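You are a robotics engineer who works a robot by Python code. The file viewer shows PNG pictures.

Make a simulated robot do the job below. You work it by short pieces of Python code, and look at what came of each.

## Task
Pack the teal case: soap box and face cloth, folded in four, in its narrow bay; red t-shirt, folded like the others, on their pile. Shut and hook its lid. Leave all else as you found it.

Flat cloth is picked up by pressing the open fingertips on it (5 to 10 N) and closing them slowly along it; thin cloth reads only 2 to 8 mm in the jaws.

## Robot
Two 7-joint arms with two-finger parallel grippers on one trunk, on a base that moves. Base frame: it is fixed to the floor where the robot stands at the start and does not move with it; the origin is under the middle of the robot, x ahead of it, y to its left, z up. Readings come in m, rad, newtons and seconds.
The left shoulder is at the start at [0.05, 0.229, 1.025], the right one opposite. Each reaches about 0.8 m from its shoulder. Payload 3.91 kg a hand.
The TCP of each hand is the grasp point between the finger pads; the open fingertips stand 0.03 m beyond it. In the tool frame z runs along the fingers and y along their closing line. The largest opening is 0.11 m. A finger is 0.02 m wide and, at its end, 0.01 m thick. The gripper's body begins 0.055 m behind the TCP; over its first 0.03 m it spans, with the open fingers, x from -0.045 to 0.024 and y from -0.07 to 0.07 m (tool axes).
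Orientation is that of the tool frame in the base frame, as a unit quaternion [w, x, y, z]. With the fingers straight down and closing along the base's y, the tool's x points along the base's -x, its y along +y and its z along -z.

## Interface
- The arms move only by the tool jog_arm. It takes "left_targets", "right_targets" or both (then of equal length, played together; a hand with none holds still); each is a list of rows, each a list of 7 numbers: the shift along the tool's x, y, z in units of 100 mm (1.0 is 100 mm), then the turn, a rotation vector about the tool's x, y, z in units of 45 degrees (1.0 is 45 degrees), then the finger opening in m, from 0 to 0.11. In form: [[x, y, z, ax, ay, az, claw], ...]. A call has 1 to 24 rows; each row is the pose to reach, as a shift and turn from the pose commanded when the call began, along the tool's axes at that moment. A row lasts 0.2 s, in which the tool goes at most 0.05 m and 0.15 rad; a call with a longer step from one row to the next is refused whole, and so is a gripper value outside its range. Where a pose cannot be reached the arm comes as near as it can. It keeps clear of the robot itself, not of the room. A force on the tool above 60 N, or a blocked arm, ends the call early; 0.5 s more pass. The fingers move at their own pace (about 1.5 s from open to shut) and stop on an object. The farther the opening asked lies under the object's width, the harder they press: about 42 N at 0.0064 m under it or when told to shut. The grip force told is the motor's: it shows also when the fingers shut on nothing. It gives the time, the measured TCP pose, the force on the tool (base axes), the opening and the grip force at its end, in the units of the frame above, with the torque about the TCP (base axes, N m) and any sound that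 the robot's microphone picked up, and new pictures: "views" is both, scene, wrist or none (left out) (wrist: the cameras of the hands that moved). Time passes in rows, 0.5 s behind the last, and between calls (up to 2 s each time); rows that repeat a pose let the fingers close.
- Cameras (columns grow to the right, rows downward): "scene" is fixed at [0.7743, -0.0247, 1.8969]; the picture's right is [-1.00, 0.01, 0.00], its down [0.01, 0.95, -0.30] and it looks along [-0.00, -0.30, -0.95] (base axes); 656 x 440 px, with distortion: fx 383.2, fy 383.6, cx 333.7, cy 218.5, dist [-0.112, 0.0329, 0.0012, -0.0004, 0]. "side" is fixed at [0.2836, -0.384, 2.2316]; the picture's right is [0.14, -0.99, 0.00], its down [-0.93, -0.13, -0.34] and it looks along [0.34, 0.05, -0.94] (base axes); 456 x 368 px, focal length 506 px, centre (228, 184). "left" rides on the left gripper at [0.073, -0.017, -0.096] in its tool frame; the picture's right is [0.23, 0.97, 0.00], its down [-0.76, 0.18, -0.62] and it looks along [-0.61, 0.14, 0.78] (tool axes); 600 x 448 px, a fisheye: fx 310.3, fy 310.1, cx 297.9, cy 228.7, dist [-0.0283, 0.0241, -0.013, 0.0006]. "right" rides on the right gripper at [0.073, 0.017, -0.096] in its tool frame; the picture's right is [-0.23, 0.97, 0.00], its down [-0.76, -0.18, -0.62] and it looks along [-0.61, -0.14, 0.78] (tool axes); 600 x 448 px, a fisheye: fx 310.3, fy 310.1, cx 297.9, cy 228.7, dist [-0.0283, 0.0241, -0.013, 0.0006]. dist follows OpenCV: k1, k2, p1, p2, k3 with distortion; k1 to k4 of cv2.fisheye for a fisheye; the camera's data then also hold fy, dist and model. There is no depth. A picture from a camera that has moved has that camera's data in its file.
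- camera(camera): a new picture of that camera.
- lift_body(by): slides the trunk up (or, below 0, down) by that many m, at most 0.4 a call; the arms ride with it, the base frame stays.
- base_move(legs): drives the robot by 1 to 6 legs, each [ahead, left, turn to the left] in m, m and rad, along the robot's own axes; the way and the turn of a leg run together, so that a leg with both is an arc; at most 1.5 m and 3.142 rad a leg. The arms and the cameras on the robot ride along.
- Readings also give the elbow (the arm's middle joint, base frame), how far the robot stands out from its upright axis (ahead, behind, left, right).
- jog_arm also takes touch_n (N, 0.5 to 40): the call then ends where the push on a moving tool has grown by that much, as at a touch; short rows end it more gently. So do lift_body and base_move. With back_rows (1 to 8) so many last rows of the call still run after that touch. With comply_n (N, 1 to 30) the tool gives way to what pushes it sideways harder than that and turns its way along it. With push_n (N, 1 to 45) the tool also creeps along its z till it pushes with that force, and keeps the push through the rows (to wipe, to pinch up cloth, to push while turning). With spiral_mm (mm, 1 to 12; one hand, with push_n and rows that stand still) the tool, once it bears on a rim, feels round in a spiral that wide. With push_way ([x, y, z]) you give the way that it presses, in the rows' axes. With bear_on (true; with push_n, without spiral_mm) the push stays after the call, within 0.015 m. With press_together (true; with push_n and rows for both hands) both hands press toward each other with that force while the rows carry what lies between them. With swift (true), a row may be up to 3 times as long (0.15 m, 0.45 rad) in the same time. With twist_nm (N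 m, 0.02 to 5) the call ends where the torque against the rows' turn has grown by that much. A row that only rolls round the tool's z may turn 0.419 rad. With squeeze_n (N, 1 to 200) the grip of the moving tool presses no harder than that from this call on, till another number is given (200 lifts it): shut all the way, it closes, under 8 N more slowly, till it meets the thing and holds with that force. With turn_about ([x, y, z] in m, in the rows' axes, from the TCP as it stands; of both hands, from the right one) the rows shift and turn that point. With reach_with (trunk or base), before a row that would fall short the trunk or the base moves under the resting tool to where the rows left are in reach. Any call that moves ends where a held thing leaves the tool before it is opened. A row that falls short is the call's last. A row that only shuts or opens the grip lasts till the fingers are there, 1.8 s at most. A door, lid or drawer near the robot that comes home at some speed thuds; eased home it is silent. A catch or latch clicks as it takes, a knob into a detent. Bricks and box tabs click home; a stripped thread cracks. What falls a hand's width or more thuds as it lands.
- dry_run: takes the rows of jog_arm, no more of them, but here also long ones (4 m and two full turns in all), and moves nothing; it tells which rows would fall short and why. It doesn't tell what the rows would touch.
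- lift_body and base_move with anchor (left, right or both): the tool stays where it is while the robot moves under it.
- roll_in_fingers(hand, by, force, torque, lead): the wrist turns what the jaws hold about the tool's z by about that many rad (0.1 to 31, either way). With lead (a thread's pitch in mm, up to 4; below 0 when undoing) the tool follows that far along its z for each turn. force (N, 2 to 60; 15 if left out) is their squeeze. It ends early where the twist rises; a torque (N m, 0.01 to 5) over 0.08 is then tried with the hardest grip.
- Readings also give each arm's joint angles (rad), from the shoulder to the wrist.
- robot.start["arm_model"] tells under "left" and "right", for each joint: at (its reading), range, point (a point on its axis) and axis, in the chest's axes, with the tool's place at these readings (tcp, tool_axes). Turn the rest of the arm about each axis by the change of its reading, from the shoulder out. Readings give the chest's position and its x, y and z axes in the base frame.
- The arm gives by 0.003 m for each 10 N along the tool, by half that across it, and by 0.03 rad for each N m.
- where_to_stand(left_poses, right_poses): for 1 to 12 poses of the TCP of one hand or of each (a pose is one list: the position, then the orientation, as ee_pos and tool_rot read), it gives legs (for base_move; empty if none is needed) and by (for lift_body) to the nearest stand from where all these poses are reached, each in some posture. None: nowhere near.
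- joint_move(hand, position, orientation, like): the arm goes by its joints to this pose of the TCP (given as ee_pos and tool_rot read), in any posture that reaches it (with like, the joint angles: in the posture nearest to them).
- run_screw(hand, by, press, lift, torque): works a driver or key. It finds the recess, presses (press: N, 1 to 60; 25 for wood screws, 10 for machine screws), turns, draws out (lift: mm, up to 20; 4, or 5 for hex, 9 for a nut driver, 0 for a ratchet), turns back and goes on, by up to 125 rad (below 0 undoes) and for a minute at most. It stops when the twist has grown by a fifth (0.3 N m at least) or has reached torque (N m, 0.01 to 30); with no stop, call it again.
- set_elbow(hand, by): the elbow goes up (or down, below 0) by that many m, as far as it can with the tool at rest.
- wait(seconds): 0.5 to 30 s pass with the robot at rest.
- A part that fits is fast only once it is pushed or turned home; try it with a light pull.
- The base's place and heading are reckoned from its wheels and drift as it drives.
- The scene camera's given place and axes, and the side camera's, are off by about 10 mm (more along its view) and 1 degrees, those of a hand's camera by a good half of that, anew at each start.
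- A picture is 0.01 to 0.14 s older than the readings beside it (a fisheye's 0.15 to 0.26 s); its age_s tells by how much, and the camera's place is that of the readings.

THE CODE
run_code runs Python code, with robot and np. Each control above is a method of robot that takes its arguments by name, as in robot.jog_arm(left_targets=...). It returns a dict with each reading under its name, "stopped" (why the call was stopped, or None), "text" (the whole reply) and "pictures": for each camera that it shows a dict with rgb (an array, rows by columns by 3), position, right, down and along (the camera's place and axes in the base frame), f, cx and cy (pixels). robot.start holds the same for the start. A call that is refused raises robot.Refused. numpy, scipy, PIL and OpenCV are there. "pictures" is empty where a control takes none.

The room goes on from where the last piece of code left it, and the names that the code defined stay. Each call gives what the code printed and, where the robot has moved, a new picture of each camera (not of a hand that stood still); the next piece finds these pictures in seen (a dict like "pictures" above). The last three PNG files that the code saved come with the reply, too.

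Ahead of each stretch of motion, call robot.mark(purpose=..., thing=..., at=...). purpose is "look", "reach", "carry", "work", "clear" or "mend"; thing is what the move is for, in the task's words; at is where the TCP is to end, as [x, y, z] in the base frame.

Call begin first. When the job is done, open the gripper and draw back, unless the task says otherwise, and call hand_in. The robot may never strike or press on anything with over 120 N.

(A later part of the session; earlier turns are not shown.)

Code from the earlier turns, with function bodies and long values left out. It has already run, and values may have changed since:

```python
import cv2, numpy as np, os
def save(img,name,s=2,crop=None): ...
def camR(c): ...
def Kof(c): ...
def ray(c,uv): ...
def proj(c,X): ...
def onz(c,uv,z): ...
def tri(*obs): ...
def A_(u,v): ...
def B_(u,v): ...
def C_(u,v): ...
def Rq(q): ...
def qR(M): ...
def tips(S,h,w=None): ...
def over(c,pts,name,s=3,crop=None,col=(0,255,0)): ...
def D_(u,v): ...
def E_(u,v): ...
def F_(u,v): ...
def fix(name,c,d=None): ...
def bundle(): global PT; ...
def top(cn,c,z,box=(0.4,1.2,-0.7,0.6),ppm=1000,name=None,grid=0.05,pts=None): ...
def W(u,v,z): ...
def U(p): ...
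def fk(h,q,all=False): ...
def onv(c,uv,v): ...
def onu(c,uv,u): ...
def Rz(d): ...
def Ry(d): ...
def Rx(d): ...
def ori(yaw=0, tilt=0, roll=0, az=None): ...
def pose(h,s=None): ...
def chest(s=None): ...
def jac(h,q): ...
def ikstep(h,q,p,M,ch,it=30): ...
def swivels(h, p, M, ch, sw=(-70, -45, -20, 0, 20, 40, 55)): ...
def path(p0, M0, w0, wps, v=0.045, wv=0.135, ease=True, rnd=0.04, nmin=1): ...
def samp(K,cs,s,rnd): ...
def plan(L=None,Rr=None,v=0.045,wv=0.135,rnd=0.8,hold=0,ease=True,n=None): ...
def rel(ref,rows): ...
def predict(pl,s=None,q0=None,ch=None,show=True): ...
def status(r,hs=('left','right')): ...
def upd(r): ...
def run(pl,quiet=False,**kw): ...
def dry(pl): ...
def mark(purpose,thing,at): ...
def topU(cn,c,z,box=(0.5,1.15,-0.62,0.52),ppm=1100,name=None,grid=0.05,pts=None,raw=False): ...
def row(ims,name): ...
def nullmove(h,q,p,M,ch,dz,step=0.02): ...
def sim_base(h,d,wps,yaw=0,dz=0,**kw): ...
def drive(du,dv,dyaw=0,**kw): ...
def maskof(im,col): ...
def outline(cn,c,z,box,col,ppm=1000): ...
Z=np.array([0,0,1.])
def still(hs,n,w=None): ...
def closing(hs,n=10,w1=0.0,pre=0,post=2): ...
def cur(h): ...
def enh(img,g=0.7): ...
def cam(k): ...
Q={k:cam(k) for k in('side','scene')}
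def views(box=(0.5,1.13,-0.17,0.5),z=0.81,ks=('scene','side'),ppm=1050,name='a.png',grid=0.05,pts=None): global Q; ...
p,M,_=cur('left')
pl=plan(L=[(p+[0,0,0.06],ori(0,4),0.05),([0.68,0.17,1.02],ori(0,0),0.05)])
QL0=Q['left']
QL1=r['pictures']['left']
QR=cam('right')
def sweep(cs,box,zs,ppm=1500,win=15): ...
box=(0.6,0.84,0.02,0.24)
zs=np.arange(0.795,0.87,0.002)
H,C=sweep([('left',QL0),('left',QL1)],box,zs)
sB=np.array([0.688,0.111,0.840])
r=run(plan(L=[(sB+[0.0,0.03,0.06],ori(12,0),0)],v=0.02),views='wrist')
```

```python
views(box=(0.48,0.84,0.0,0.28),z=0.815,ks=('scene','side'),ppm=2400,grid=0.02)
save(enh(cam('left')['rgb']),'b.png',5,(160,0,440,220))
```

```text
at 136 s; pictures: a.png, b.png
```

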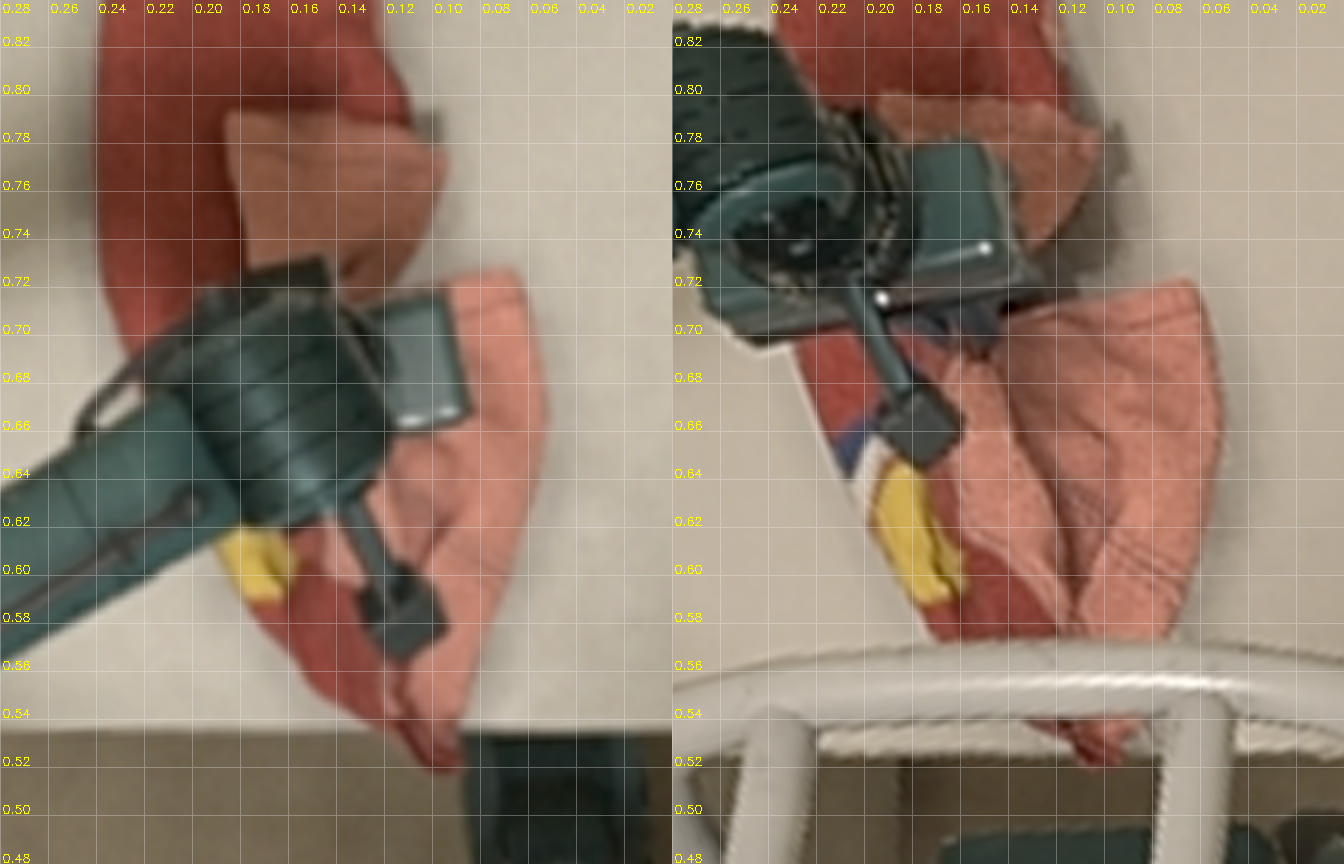

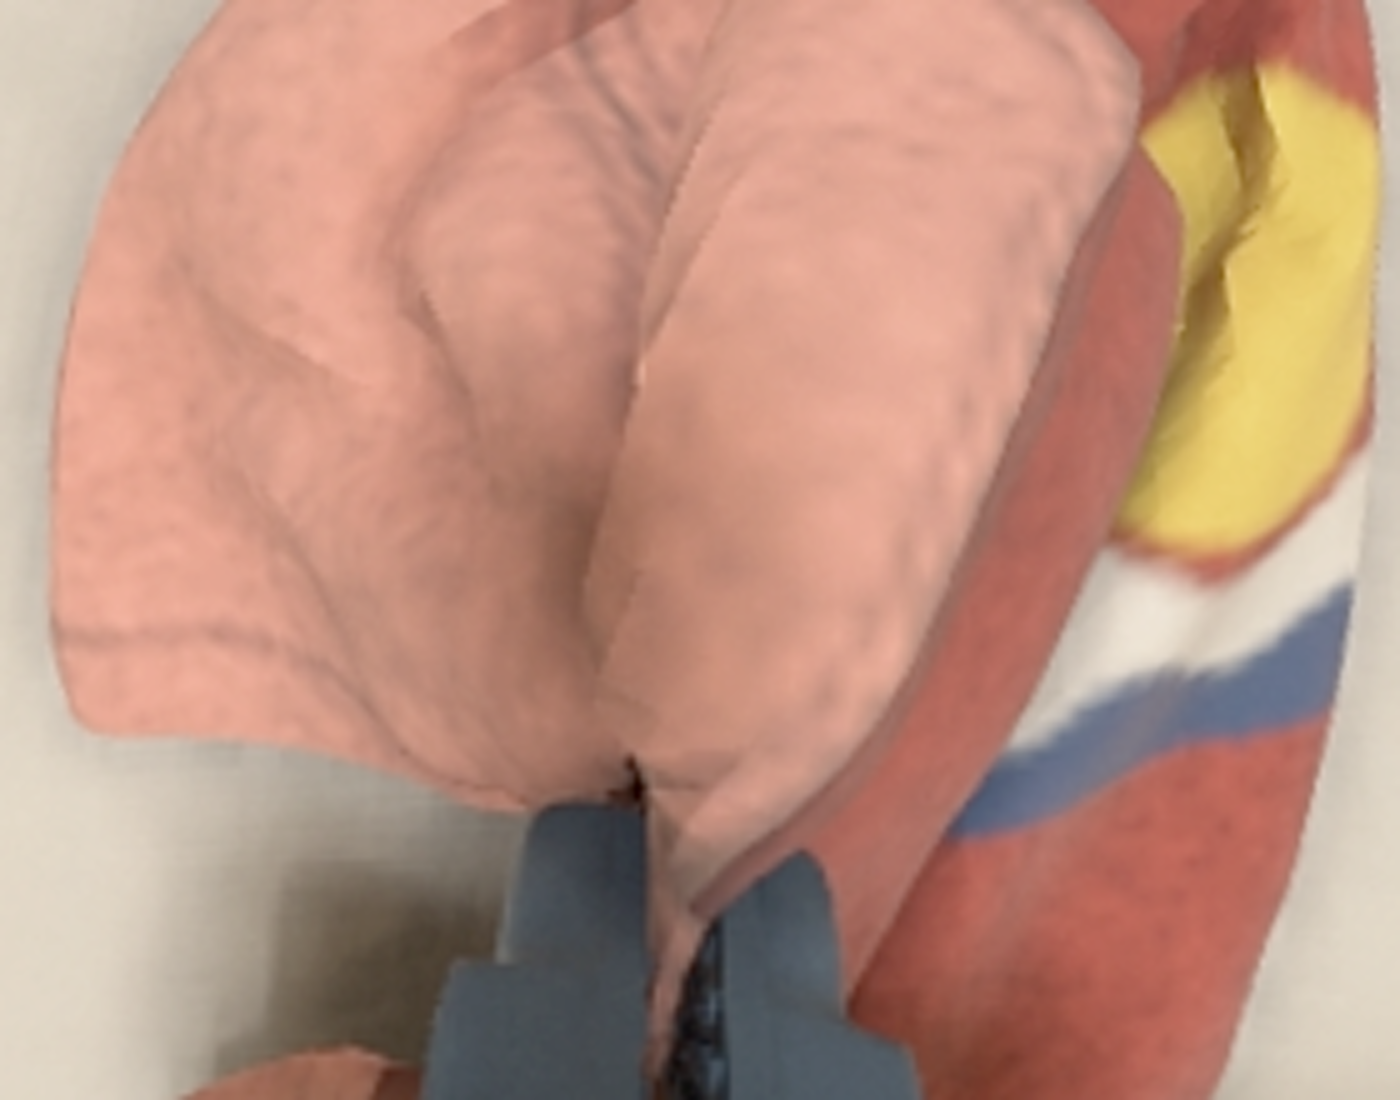

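```python
mark('mend','red t-shirt',[0.63,0.07,0.95])
pl=plan(L=[([0.745,0.185,0.895],ori(-10,0,roll=-18),0)],Rr=[([0.655,0.03,0.96],ori(0,8),0.04)],v=0.03);predict(pl);dry(pl)
r=run(pl,views='wrist')
views(box=(0.50,0.84,-0.02,0.26),z=0.812,ks=('right','side'),ppm=2400,grid=0.02)
save(enh(Q['right']['rgb']),'b.png',3,(150,0,600,300))
```

```text
left pred n=9 err 0.0000 elbow v[0.378 0.390] zmin 1.17 end [0.51  0.389 1.171] q [ 1.47  0.99 -1.8   1.61  1.81 -1.14  0.32] margin [1.41 1.33 0.66 0.56 1.05 0.77 1.8 ]
right pred n=9 err 0.0002 elbow v[-0.421 -0.254] zmin 1.25 end [ 0.645 -0.254  1.246] q [ 1.76 -0.13 -1.89  1.6  -1.53  1.25 -1.4 ] margin [1.09 0.27 0.67 0.74 1.33 0.74 0.89]
left dry: every row is in reach
right dry: every row is in reach
  left p [0.744  0.1848 0.8958] z [-0.06 -0.31 -0.95] y [ 0.17  0.94 -0.31] F [-0.1 -0.2  0. ] w 0.0042 g 41.9 elb [0.509 0.389 1.169] q [ 1.44  0.99 -1.78  1.61  1.8  -1.15  0.32]
  right p [0.6543 0.0301 0.9606] z [ 0.14 -0.   -0.99] y [-0.  1. -0.] F [-0.1 -0.2  0.2] w 0.0407 g 0.0 elb [ 0.646 -0.253  1.246] q [ 1.75 -0.13 -1.89  1.6  -1.54  1.25 -1.39]
  t 138.0 stopped: None ["left joints allow a turn about the tool's z of: [3.316, -2.793]", "right joints allow a turn about the tool's z of: [4.363, -1.571]"]
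at 138 s; pictures: scene, right, left, side, a.png, b.png
```

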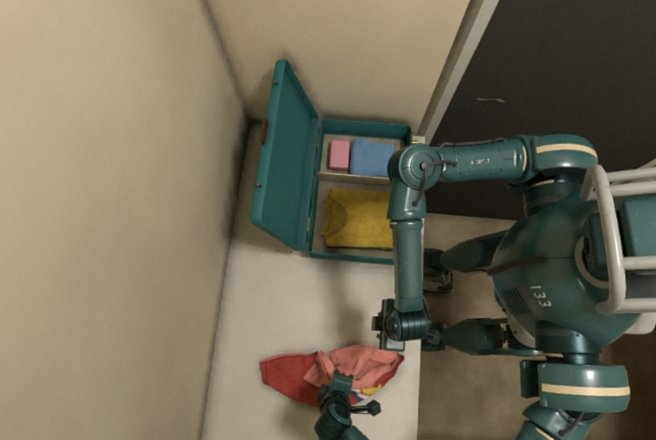

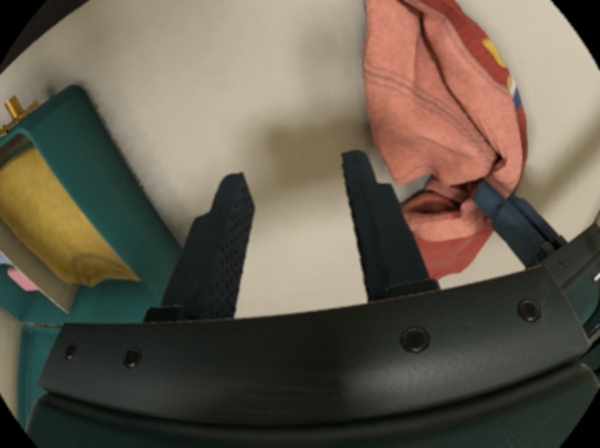

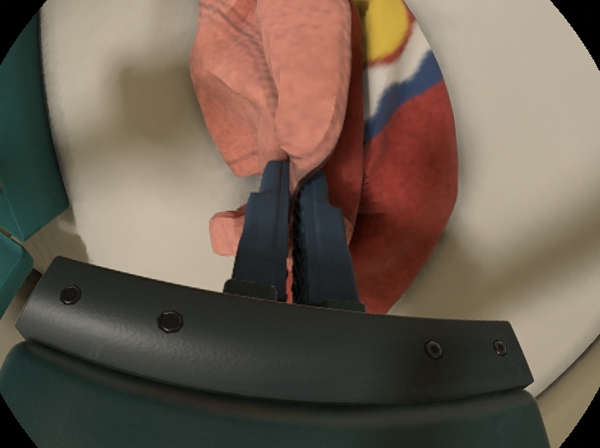

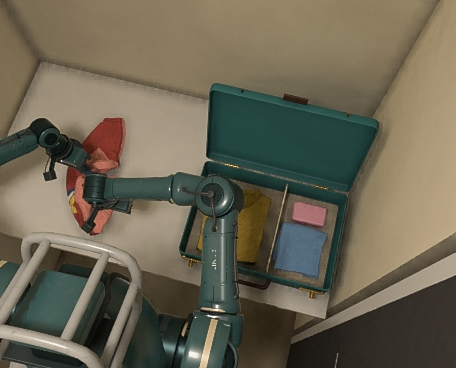

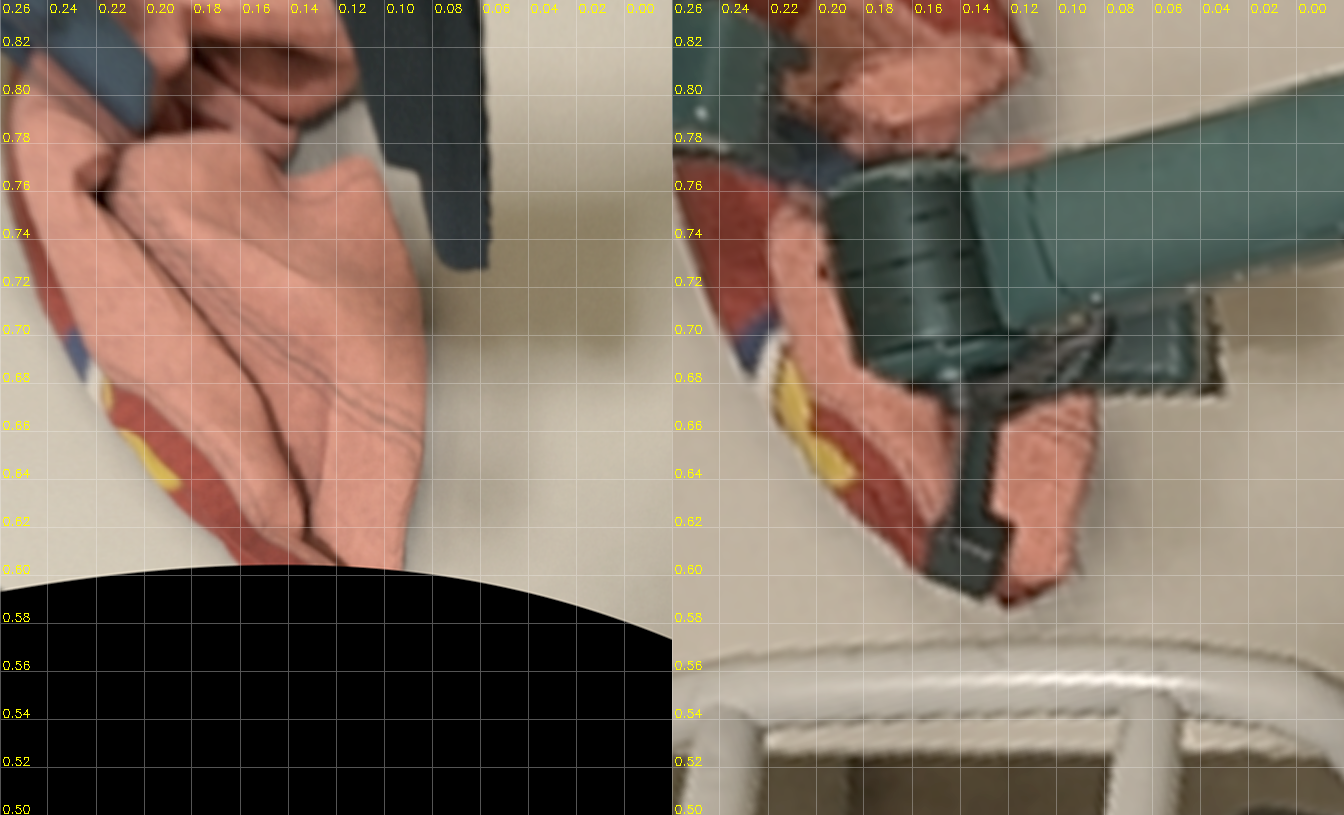

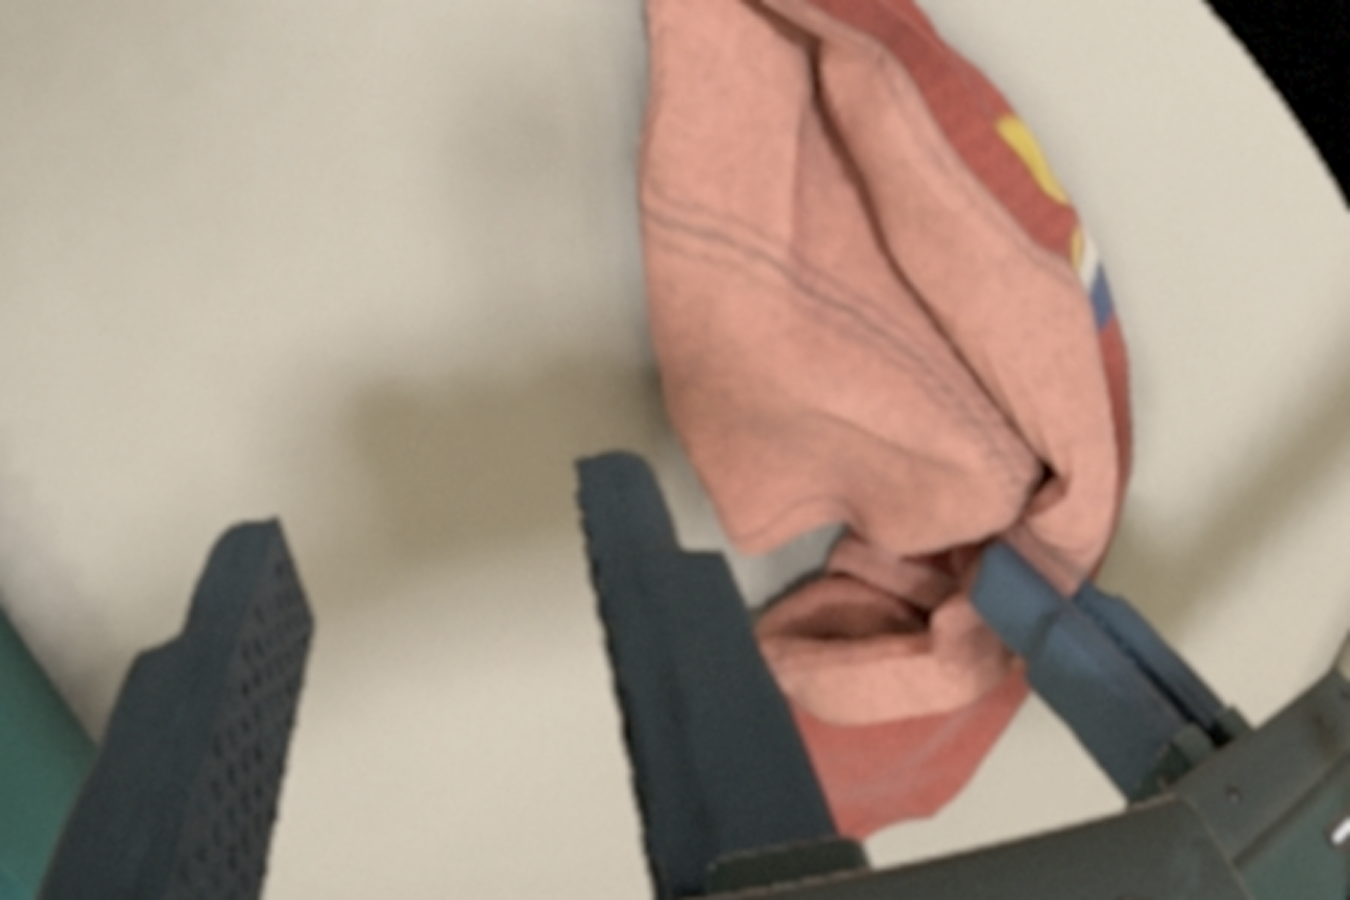

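```python
MA=ori(0,14);sA=np.array([0.650,0.097,0.843])
mark('reach','red t-shirt',sA-0.01*Z)
pl=plan(Rr=[(sA+[-0.005,-0.005,0.05],MA,0.04),(sA,MA,0.04)],v=0.03);predict(pl)
r=run(pl,quiet=True)
r=run(still(('right',),6),push_n=5,views='wrist');save(enh(r['pictures']['right']['rgb']),'a.png',2)
r=run(closing(('right',),n=3,post=0),push_n=5,views='wrist');status(r,['left'])
```

```text
right pred n=6 err 0.0043 elbow v[-0.242 -0.182] zmin 1.14 end [ 0.618 -0.182  1.144] q [ 1.41 -0.38 -2.    1.23 -1.85  1.22 -1.36] margin [1.23 0.02 0.55 0.95 1.01 0.77 1.63]
  right p [0.6519 0.0971 0.834 ] z [ 0.24  0.   -0.97] y [-0.  1.  0.] F [-0.1 -0.1  1.1] w 0.0407 g 0.0 elb [ 0.615 -0.185  1.124] q [ 1.34 -0.37 -1.96  1.21 -1.93  1.25 -1.38]
  t 141.4 stopped: None ["right joints allow a turn about the tool's z of: [4.712, -1.571]"]
  right p [0.6524 0.0975 0.8328] z [ 0.25  0.01 -0.97] y [-0.    1.    0.01] F [0.4 0.7 5. ] w 0.004 g 11.7 elb [ 0.615 -0.185  1.124] q [ 1.34 -0.37 -1.96  1.21 -1.94  1.24 -1.38]
  t 149.6 stopped: None ["right joints allow a turn about the tool's z of: [4.712, -1.571]"]
  left p [0.7439 0.185  0.8957] z [-0.06 -0.3  -0.95] y [ 0.16  0.94 -0.31] F [-0.2 -0.3  0.1] w 0.0042 g 42.2 elb [0.509 0.389 1.169] q [ 1.44  0.99 -1.78  1.61  1.8  -1.15  0.32]
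  t 149.6 stopped: None ["right joints allow a turn about the tool's z of: [4.712, -1.571]"]
at 150 s; pictures: scene, right, side, a.png
```

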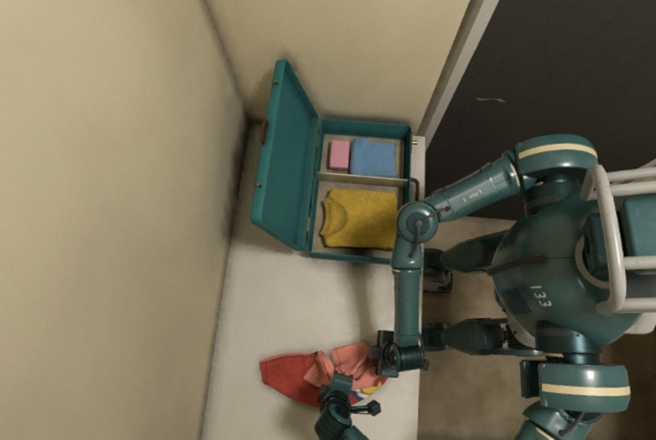

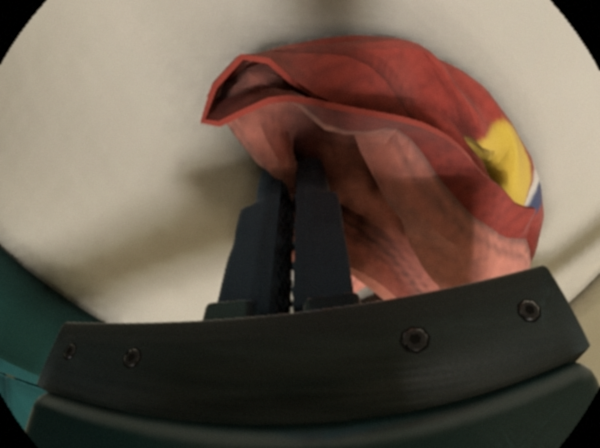

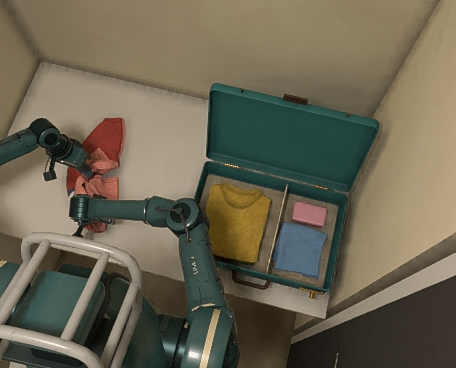

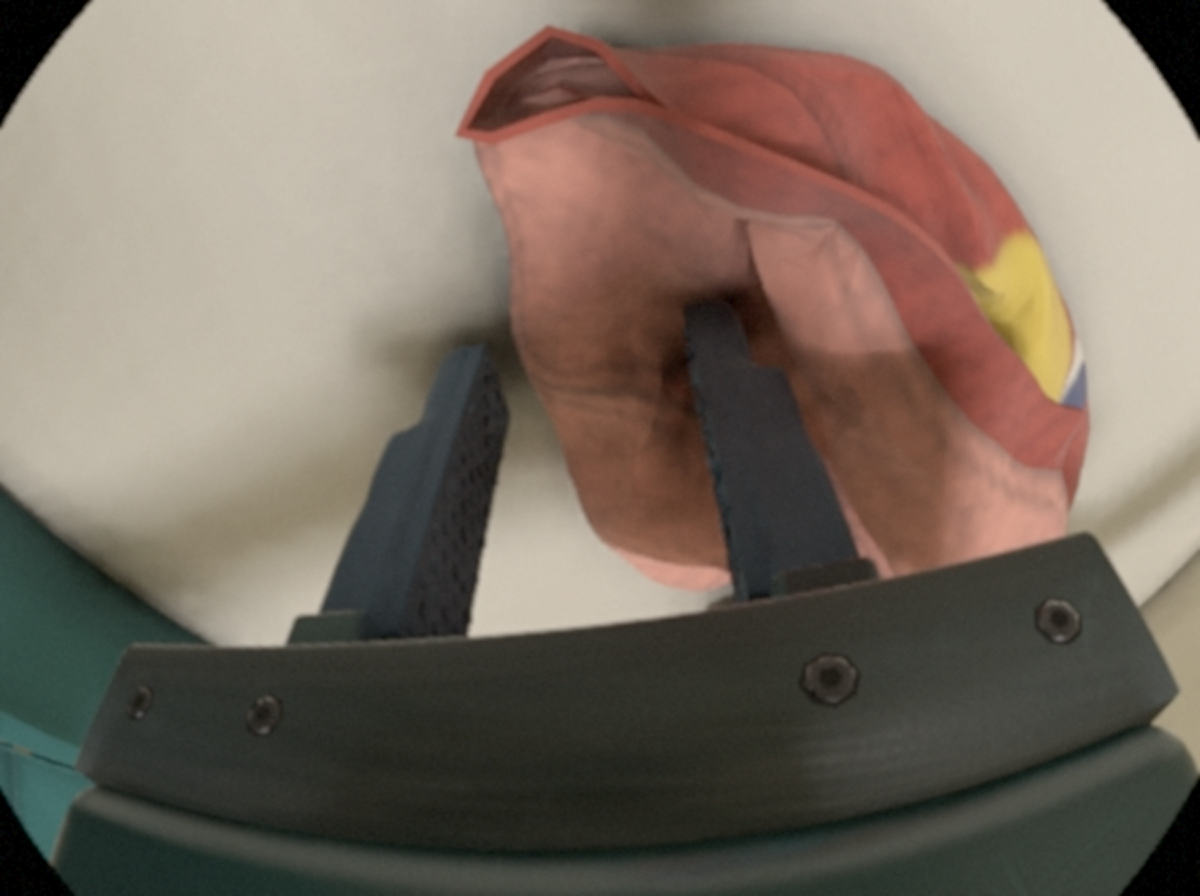

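```python
p=cur('right')[0]
mark('work','red t-shirt',[0.68,-0.03,0.90])
pl=plan(Rr=[(p+[0,0,0.03],MA,0),([0.68,-0.03,0.90],ori(-40,5),0)],v=0.012,wv=0.08,ease=False);predict(pl)
r=run(pl,touch_n=2.5,views='wrist');status(r,['left'])
views(box=(0.50,0.90,-0.1,0.3),z=0.84,ks=('scene','side'),ppm=1700,grid=0.05)
save(enh(cam('left')['rgb']),'b.png',3,(0,0,450,300))
```

```text
right pred n=14 err 0.0002 elbow v[-0.312 -0.186] zmin 1.13 end [ 0.654 -0.312  1.156] q [ 1.45  0.06 -1.79  1.59 -1.76  1.41 -0.84] margin [1.52 0.03 0.62 0.92 0.94 0.59 1.62]
  right p [0.6625 0.053  0.8757] z [ 0.18 -0.04 -0.98] y [0.26 0.97 0.01] F [1.  2.3 0.2] w 0.004 g 12.0 elb [ 0.638 -0.228  1.148] q [ 1.42 -0.22 -1.87  1.39 -1.85  1.35 -1.16]
  t 153.5 stopped: stopped in row 8 (right hand): the force on the tool changed by as much as was asked; the commanded pose now lies on the row's line, as far along as the tool got ["right joints allow a turn about the tool's z of: [4.538, -1.745]", "stopped in row 8 (right hand): the force on the tool changed by as much as was asked; the commanded pose now lies on the row's line, as far along as the tool got"]
  left p [0.7437 0.1838 0.8953] z [-0.06 -0.31 -0.95] y [ 0.16  0.94 -0.31] F [-0.6 -2.5 -0.1] w 0.0042 g 42.2 elb [0.51  0.389 1.169] q [ 1.44  0.99 -1.78  1.61  1.8  -1.14  0.32]
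  t 153.5 stopped: stopped in row 8 (right hand): the force on the tool changed by as much as was asked; the commanded pose now lies on the row's line, as far along as the tool got ["right joints allow a turn about the tool's z of: [4.538, -1.745]", "stopped in row 8 (right hand): the force on the tool changed by as much as was asked; the commanded pose now lies on the row's line, as far along as the tool got"]
at 154 s; pictures: scene, right, side, a.png, b.png
```

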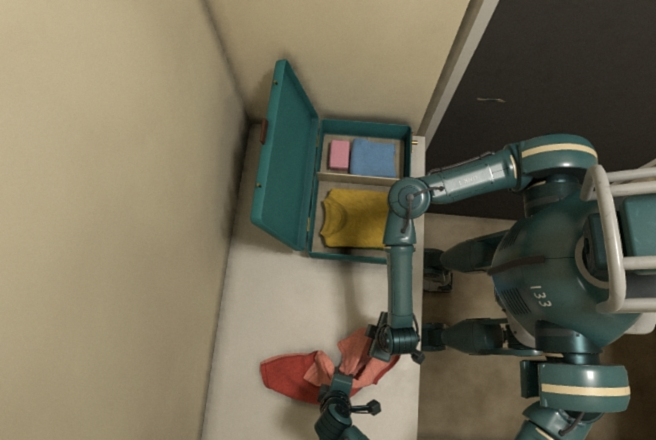

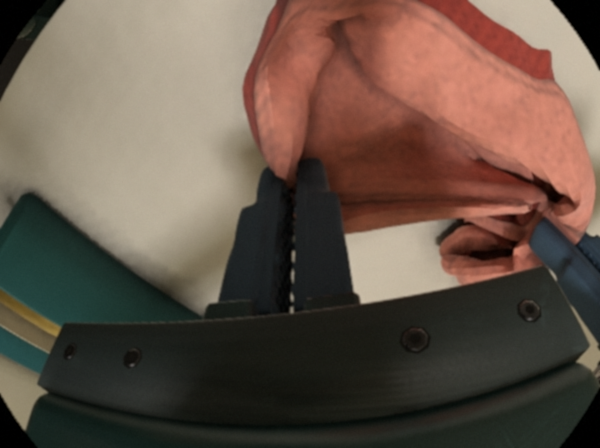

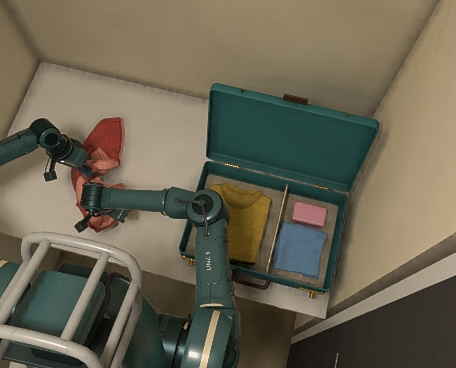

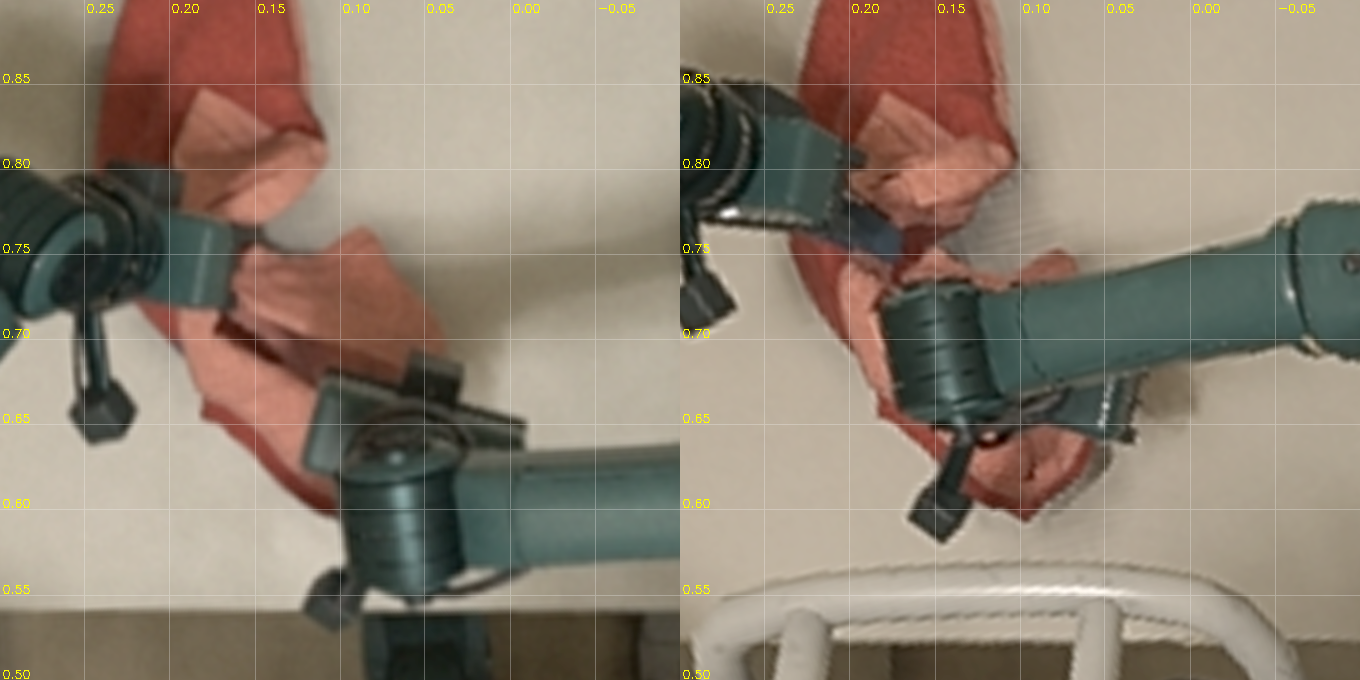

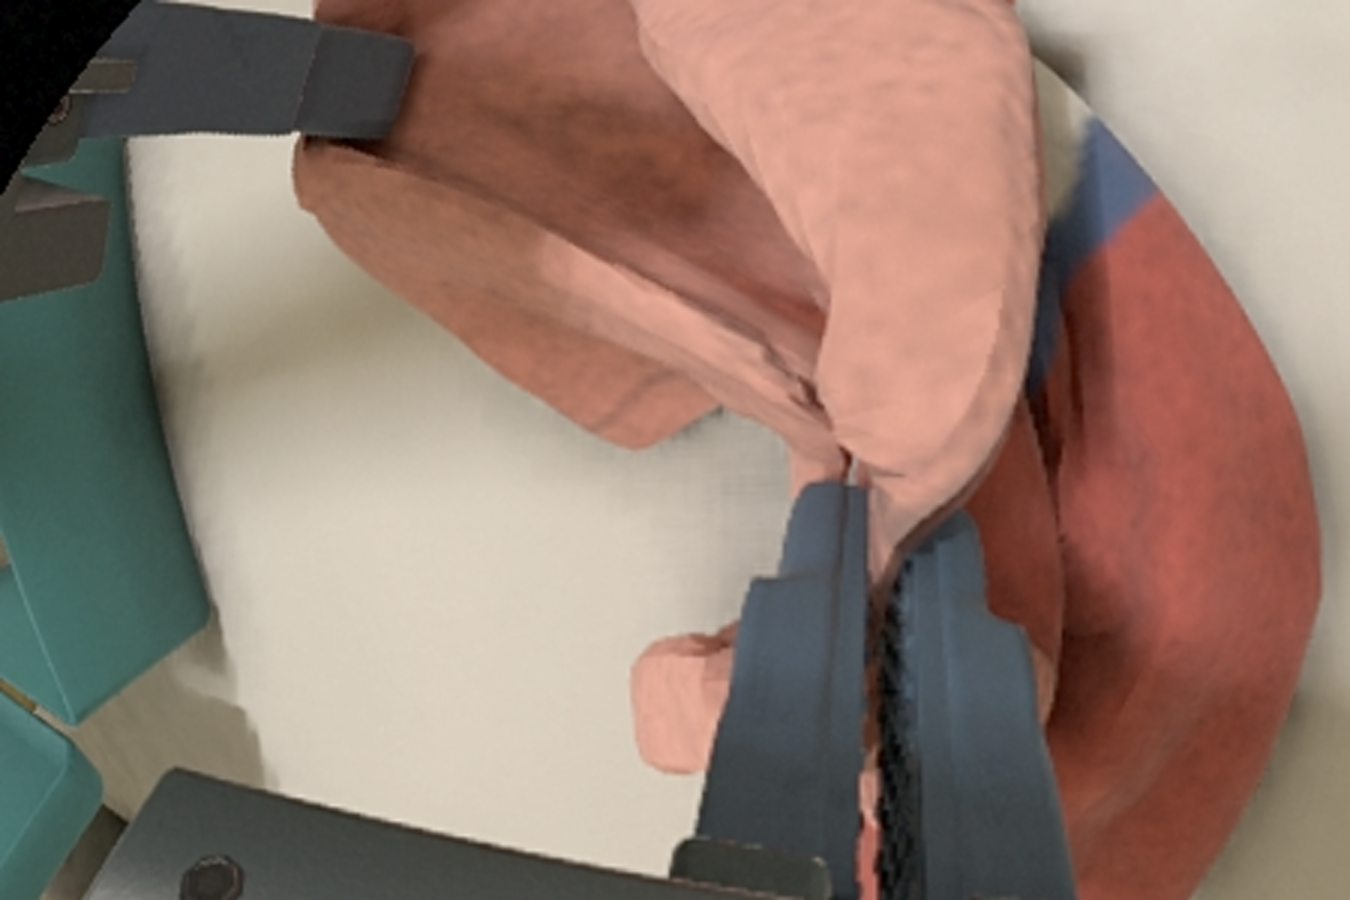

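```python
mark('mend','red t-shirt',[0.68,-0.03,0.90])
r=run(still(('left',),3),squeeze_n=2)
pl=plan(Rr=[([0.68,-0.03,0.90],ori(-40,5),0)],v=0.01,wv=0.08,ease=False)
r=run(pl,touch_n=4,views='wrist');status(r,['left'])
save(enh(cam('left')['rgb']),'b.png',3,(0,0,450,300))
```

```text
left p [0.7437 0.1842 0.8953] z [-0.05 -0.31 -0.95] y [ 0.16  0.94 -0.31] F [-0.2 -1.8  0.3] w 0.0062 g 5.7 elb [0.509 0.389 1.169] q [ 1.44  0.99 -1.78  1.61  1.8  -1.14  0.32]
  t 154.4 stopped: None ["left joints allow a turn about the tool's z of: [3.316, -2.618]"]
  right p [ 0.6797 -0.0297  0.8998] z [ 0.06 -0.06 -1.  ] y [ 0.64  0.77 -0.  ] F [0.2 0.3 0.3] w 0.004 g 11.8 elb [ 0.654 -0.311  1.158] q [ 1.46  0.06 -1.79  1.59 -1.75  1.41 -0.84]
  t 158.6 stopped: None ["right joints allow a turn about the tool's z of: [4.189, -2.094]"]
  left p [0.7437 0.1843 0.8951] z [-0.06 -0.31 -0.95] y [ 0.17  0.93 -0.31] F [ 0.2 -0.4  0.5] w 0.0059 g 3.2 elb [0.509 0.389 1.169] q [ 1.44  0.99 -1.78  1.61  1.8  -1.15  0.31]
  t 158.6 stopped: None ["right joints allow a turn about the tool's z of: [4.189, -2.094]"]
at 159 s; pictures: scene, right, side, b.png
```

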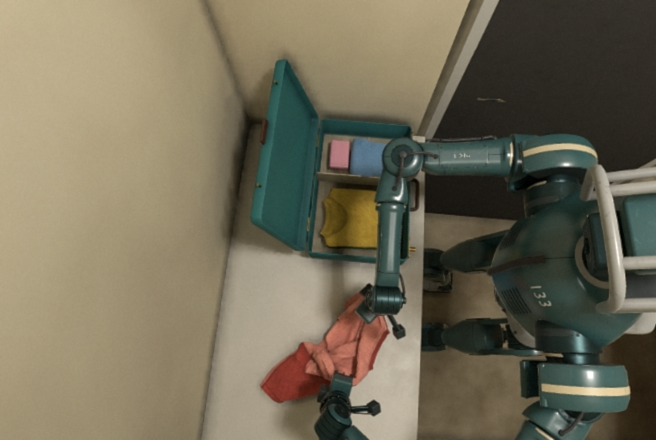

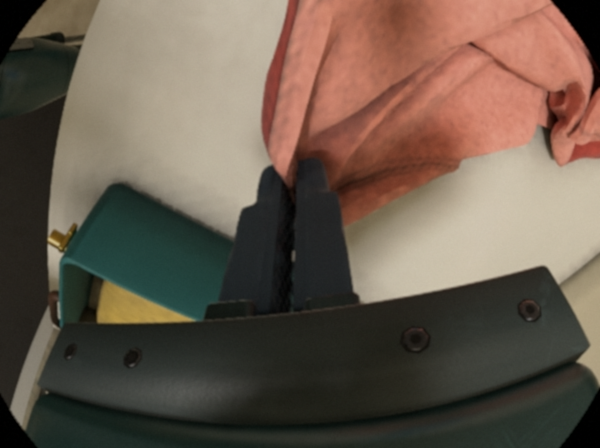

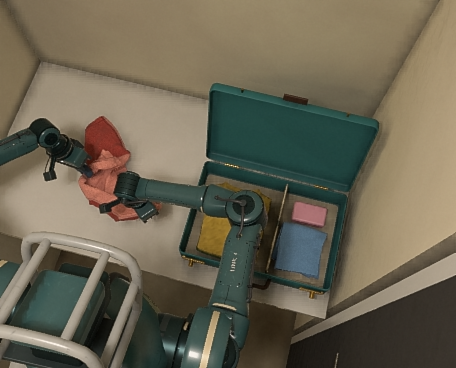

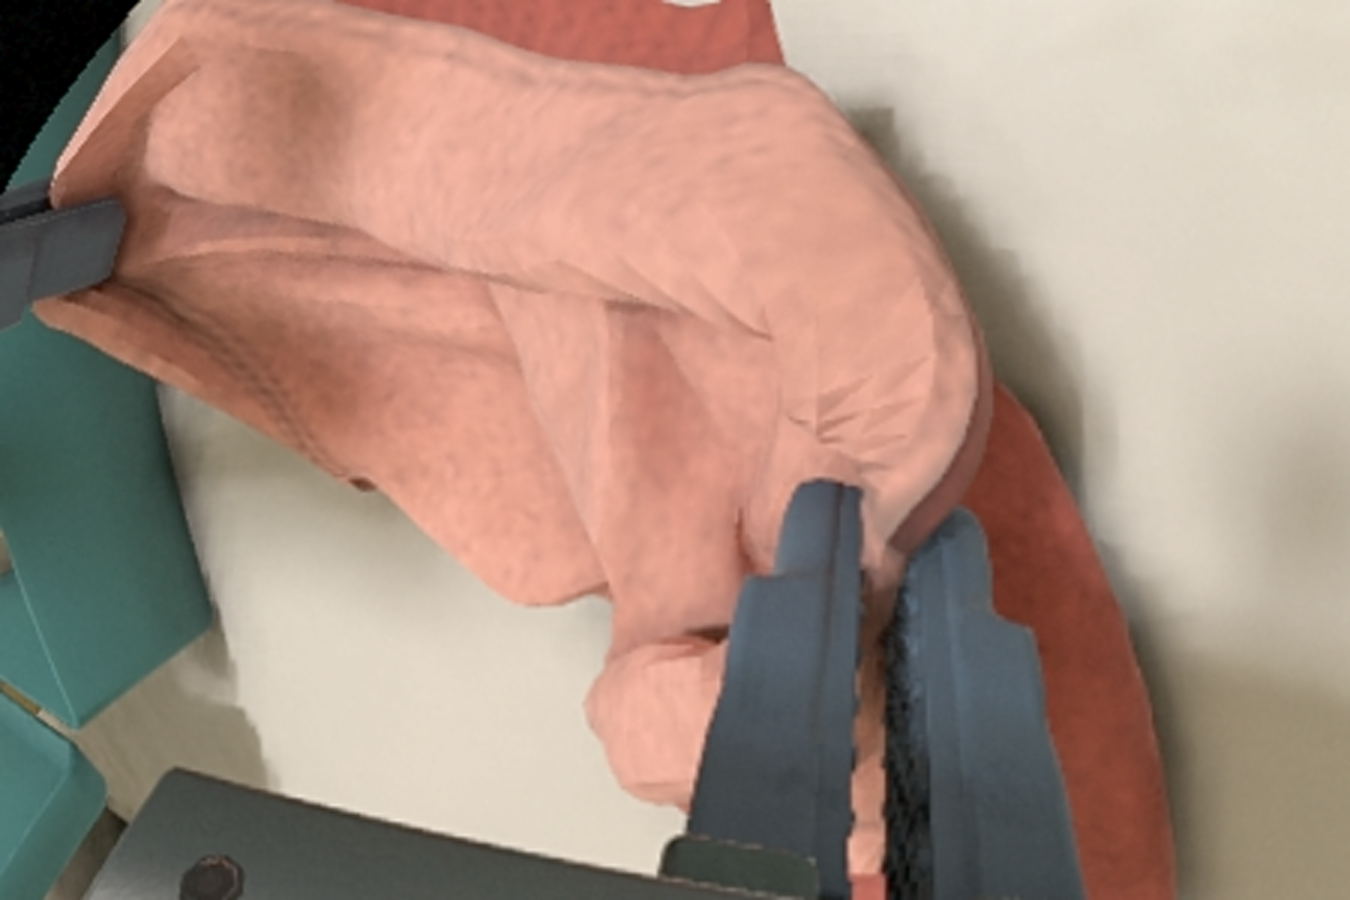

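```python
r=run(still(('left',),2),squeeze_n=200,quiet=True)
mark('work','red t-shirt',[0.86,0.225,1.28])
pl=plan(L=[([0.78,0.21,1.0],ori(35,10,az=0),0),([0.86,0.225,1.28],ori(80,35,az=0),0)],Rr=[([0.76,-0.01,1.0],ori(-65,10,az=0),0),([0.86,-0.005,1.28],ori(-90,35,az=0),0)],v=0.035);predict(pl);dry(pl)
```

```text
left pred n=16 err 0.0000 elbow v[0.361 0.396] zmin 1.17 end [0.516 0.361 1.306] q [ 2.09  0.85 -1.58  1.41  1.54 -1.48  1.93] margin [0.88 1.25 0.77 0.76 1.09 0.53 1.07]
right pred n=16 err 0.0001 elbow v[-0.312 -0.254] zmin 1.16 end [ 0.615 -0.254  1.338] q [ 2.04 -0.13 -1.47  0.9  -1.76  1.59 -0.53] margin [0.92 0.27 0.79 0.86 1.1  0.42 2.19]
left dry: every row is in reach
right dry: every row is in reach
at 159 s; pictures: scene, side
```

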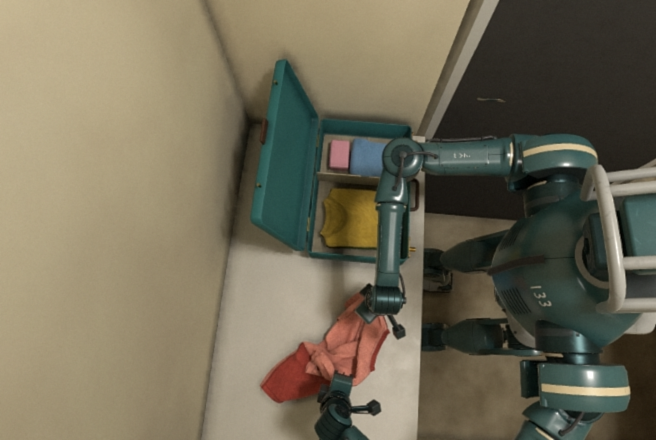

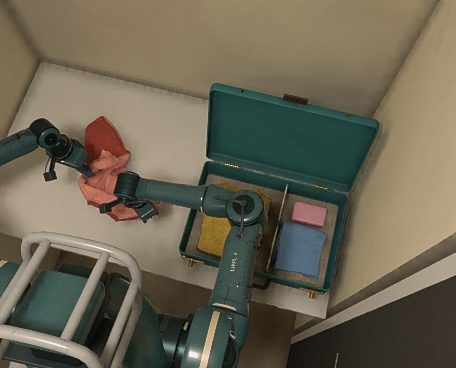

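```python
r=run(pl,views='wrist')
pL,ML,_=cur('left');pR,MR,_=cur('right')
r=run(plan(L=[(pL+[0,0.035,0],ML,0)],Rr=[(pR+[0,-0.035,0],MR,0)],v=0.005,ease=False),touch_n=1.2,views='wrist')
Q={k:cam(k) for k in('side','scene')}
save(enh(Q['side']['rgb']),'a.png',5,(20,0,240,200));save(enh(Q['scene']['rgb']),'b.png',5,(180,220,400,440))
```

```text
left p [0.8594 0.2257 1.2804] z [ 0.57 -0.   -0.82] y [-0.81  0.17 -0.56] F [ 0.3 -0.3  0.3] w 0.0037 g 42.0 elb [0.517 0.36  1.306] q [ 2.09  0.85 -1.57  1.41  1.54 -1.48  1.93]
  right p [ 0.8615 -0.0048  1.2787] z [ 0.57 -0.   -0.82] y [ 0.82 -0.    0.57] F [0.1 0.1 0. ] w 0.004 g 11.0 elb [ 0.614 -0.253  1.337] q [ 2.04 -0.14 -1.48  0.89 -1.76  1.59 -0.53]
  t 163.0 stopped: None ["left joints allow a turn about the tool's z of: [4.887, -1.047]", "right joints allow a turn about the tool's z of: [3.491, -2.443]"]
  left p [0.86   0.2446 1.2798] z [ 0.57 -0.   -0.82] y [-0.81  0.17 -0.56] F [ 0.5 -0.8  0.3] w 0.0037 g 41.9 elb [0.512 0.367 1.301] q [ 2.08  0.88 -1.56  1.39  1.54 -1.48  1.88]
  right p [ 0.8614 -0.0248  1.2783] z [ 0.57 -0.   -0.82] y [ 0.82 -0.    0.57] F [0.1 0.6 0. ] w 0.004 g 10.6 elb [ 0.619 -0.276  1.338] q [ 2.04 -0.06 -1.48  0.98 -1.76  1.59 -0.51]
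  t 165.1 stopped: stopped in row 6 (left hand): the force on the tool changed by as much as was asked; the commanded pose now lies on the row's line, as far along as the tool got ["left joints allow a turn about the tool's z of: [4.887, -1.047]", "right joints allow a turn about the tool's z of: [3.491, -2.443]", "stopped in row 6 (left hand): the force on the tool changed by as much as was asked; the commanded pose now lies on the row's line, as far along as the tool got"]
at 166 s; pictures: scene, right, left, side, a.png, b.png
```

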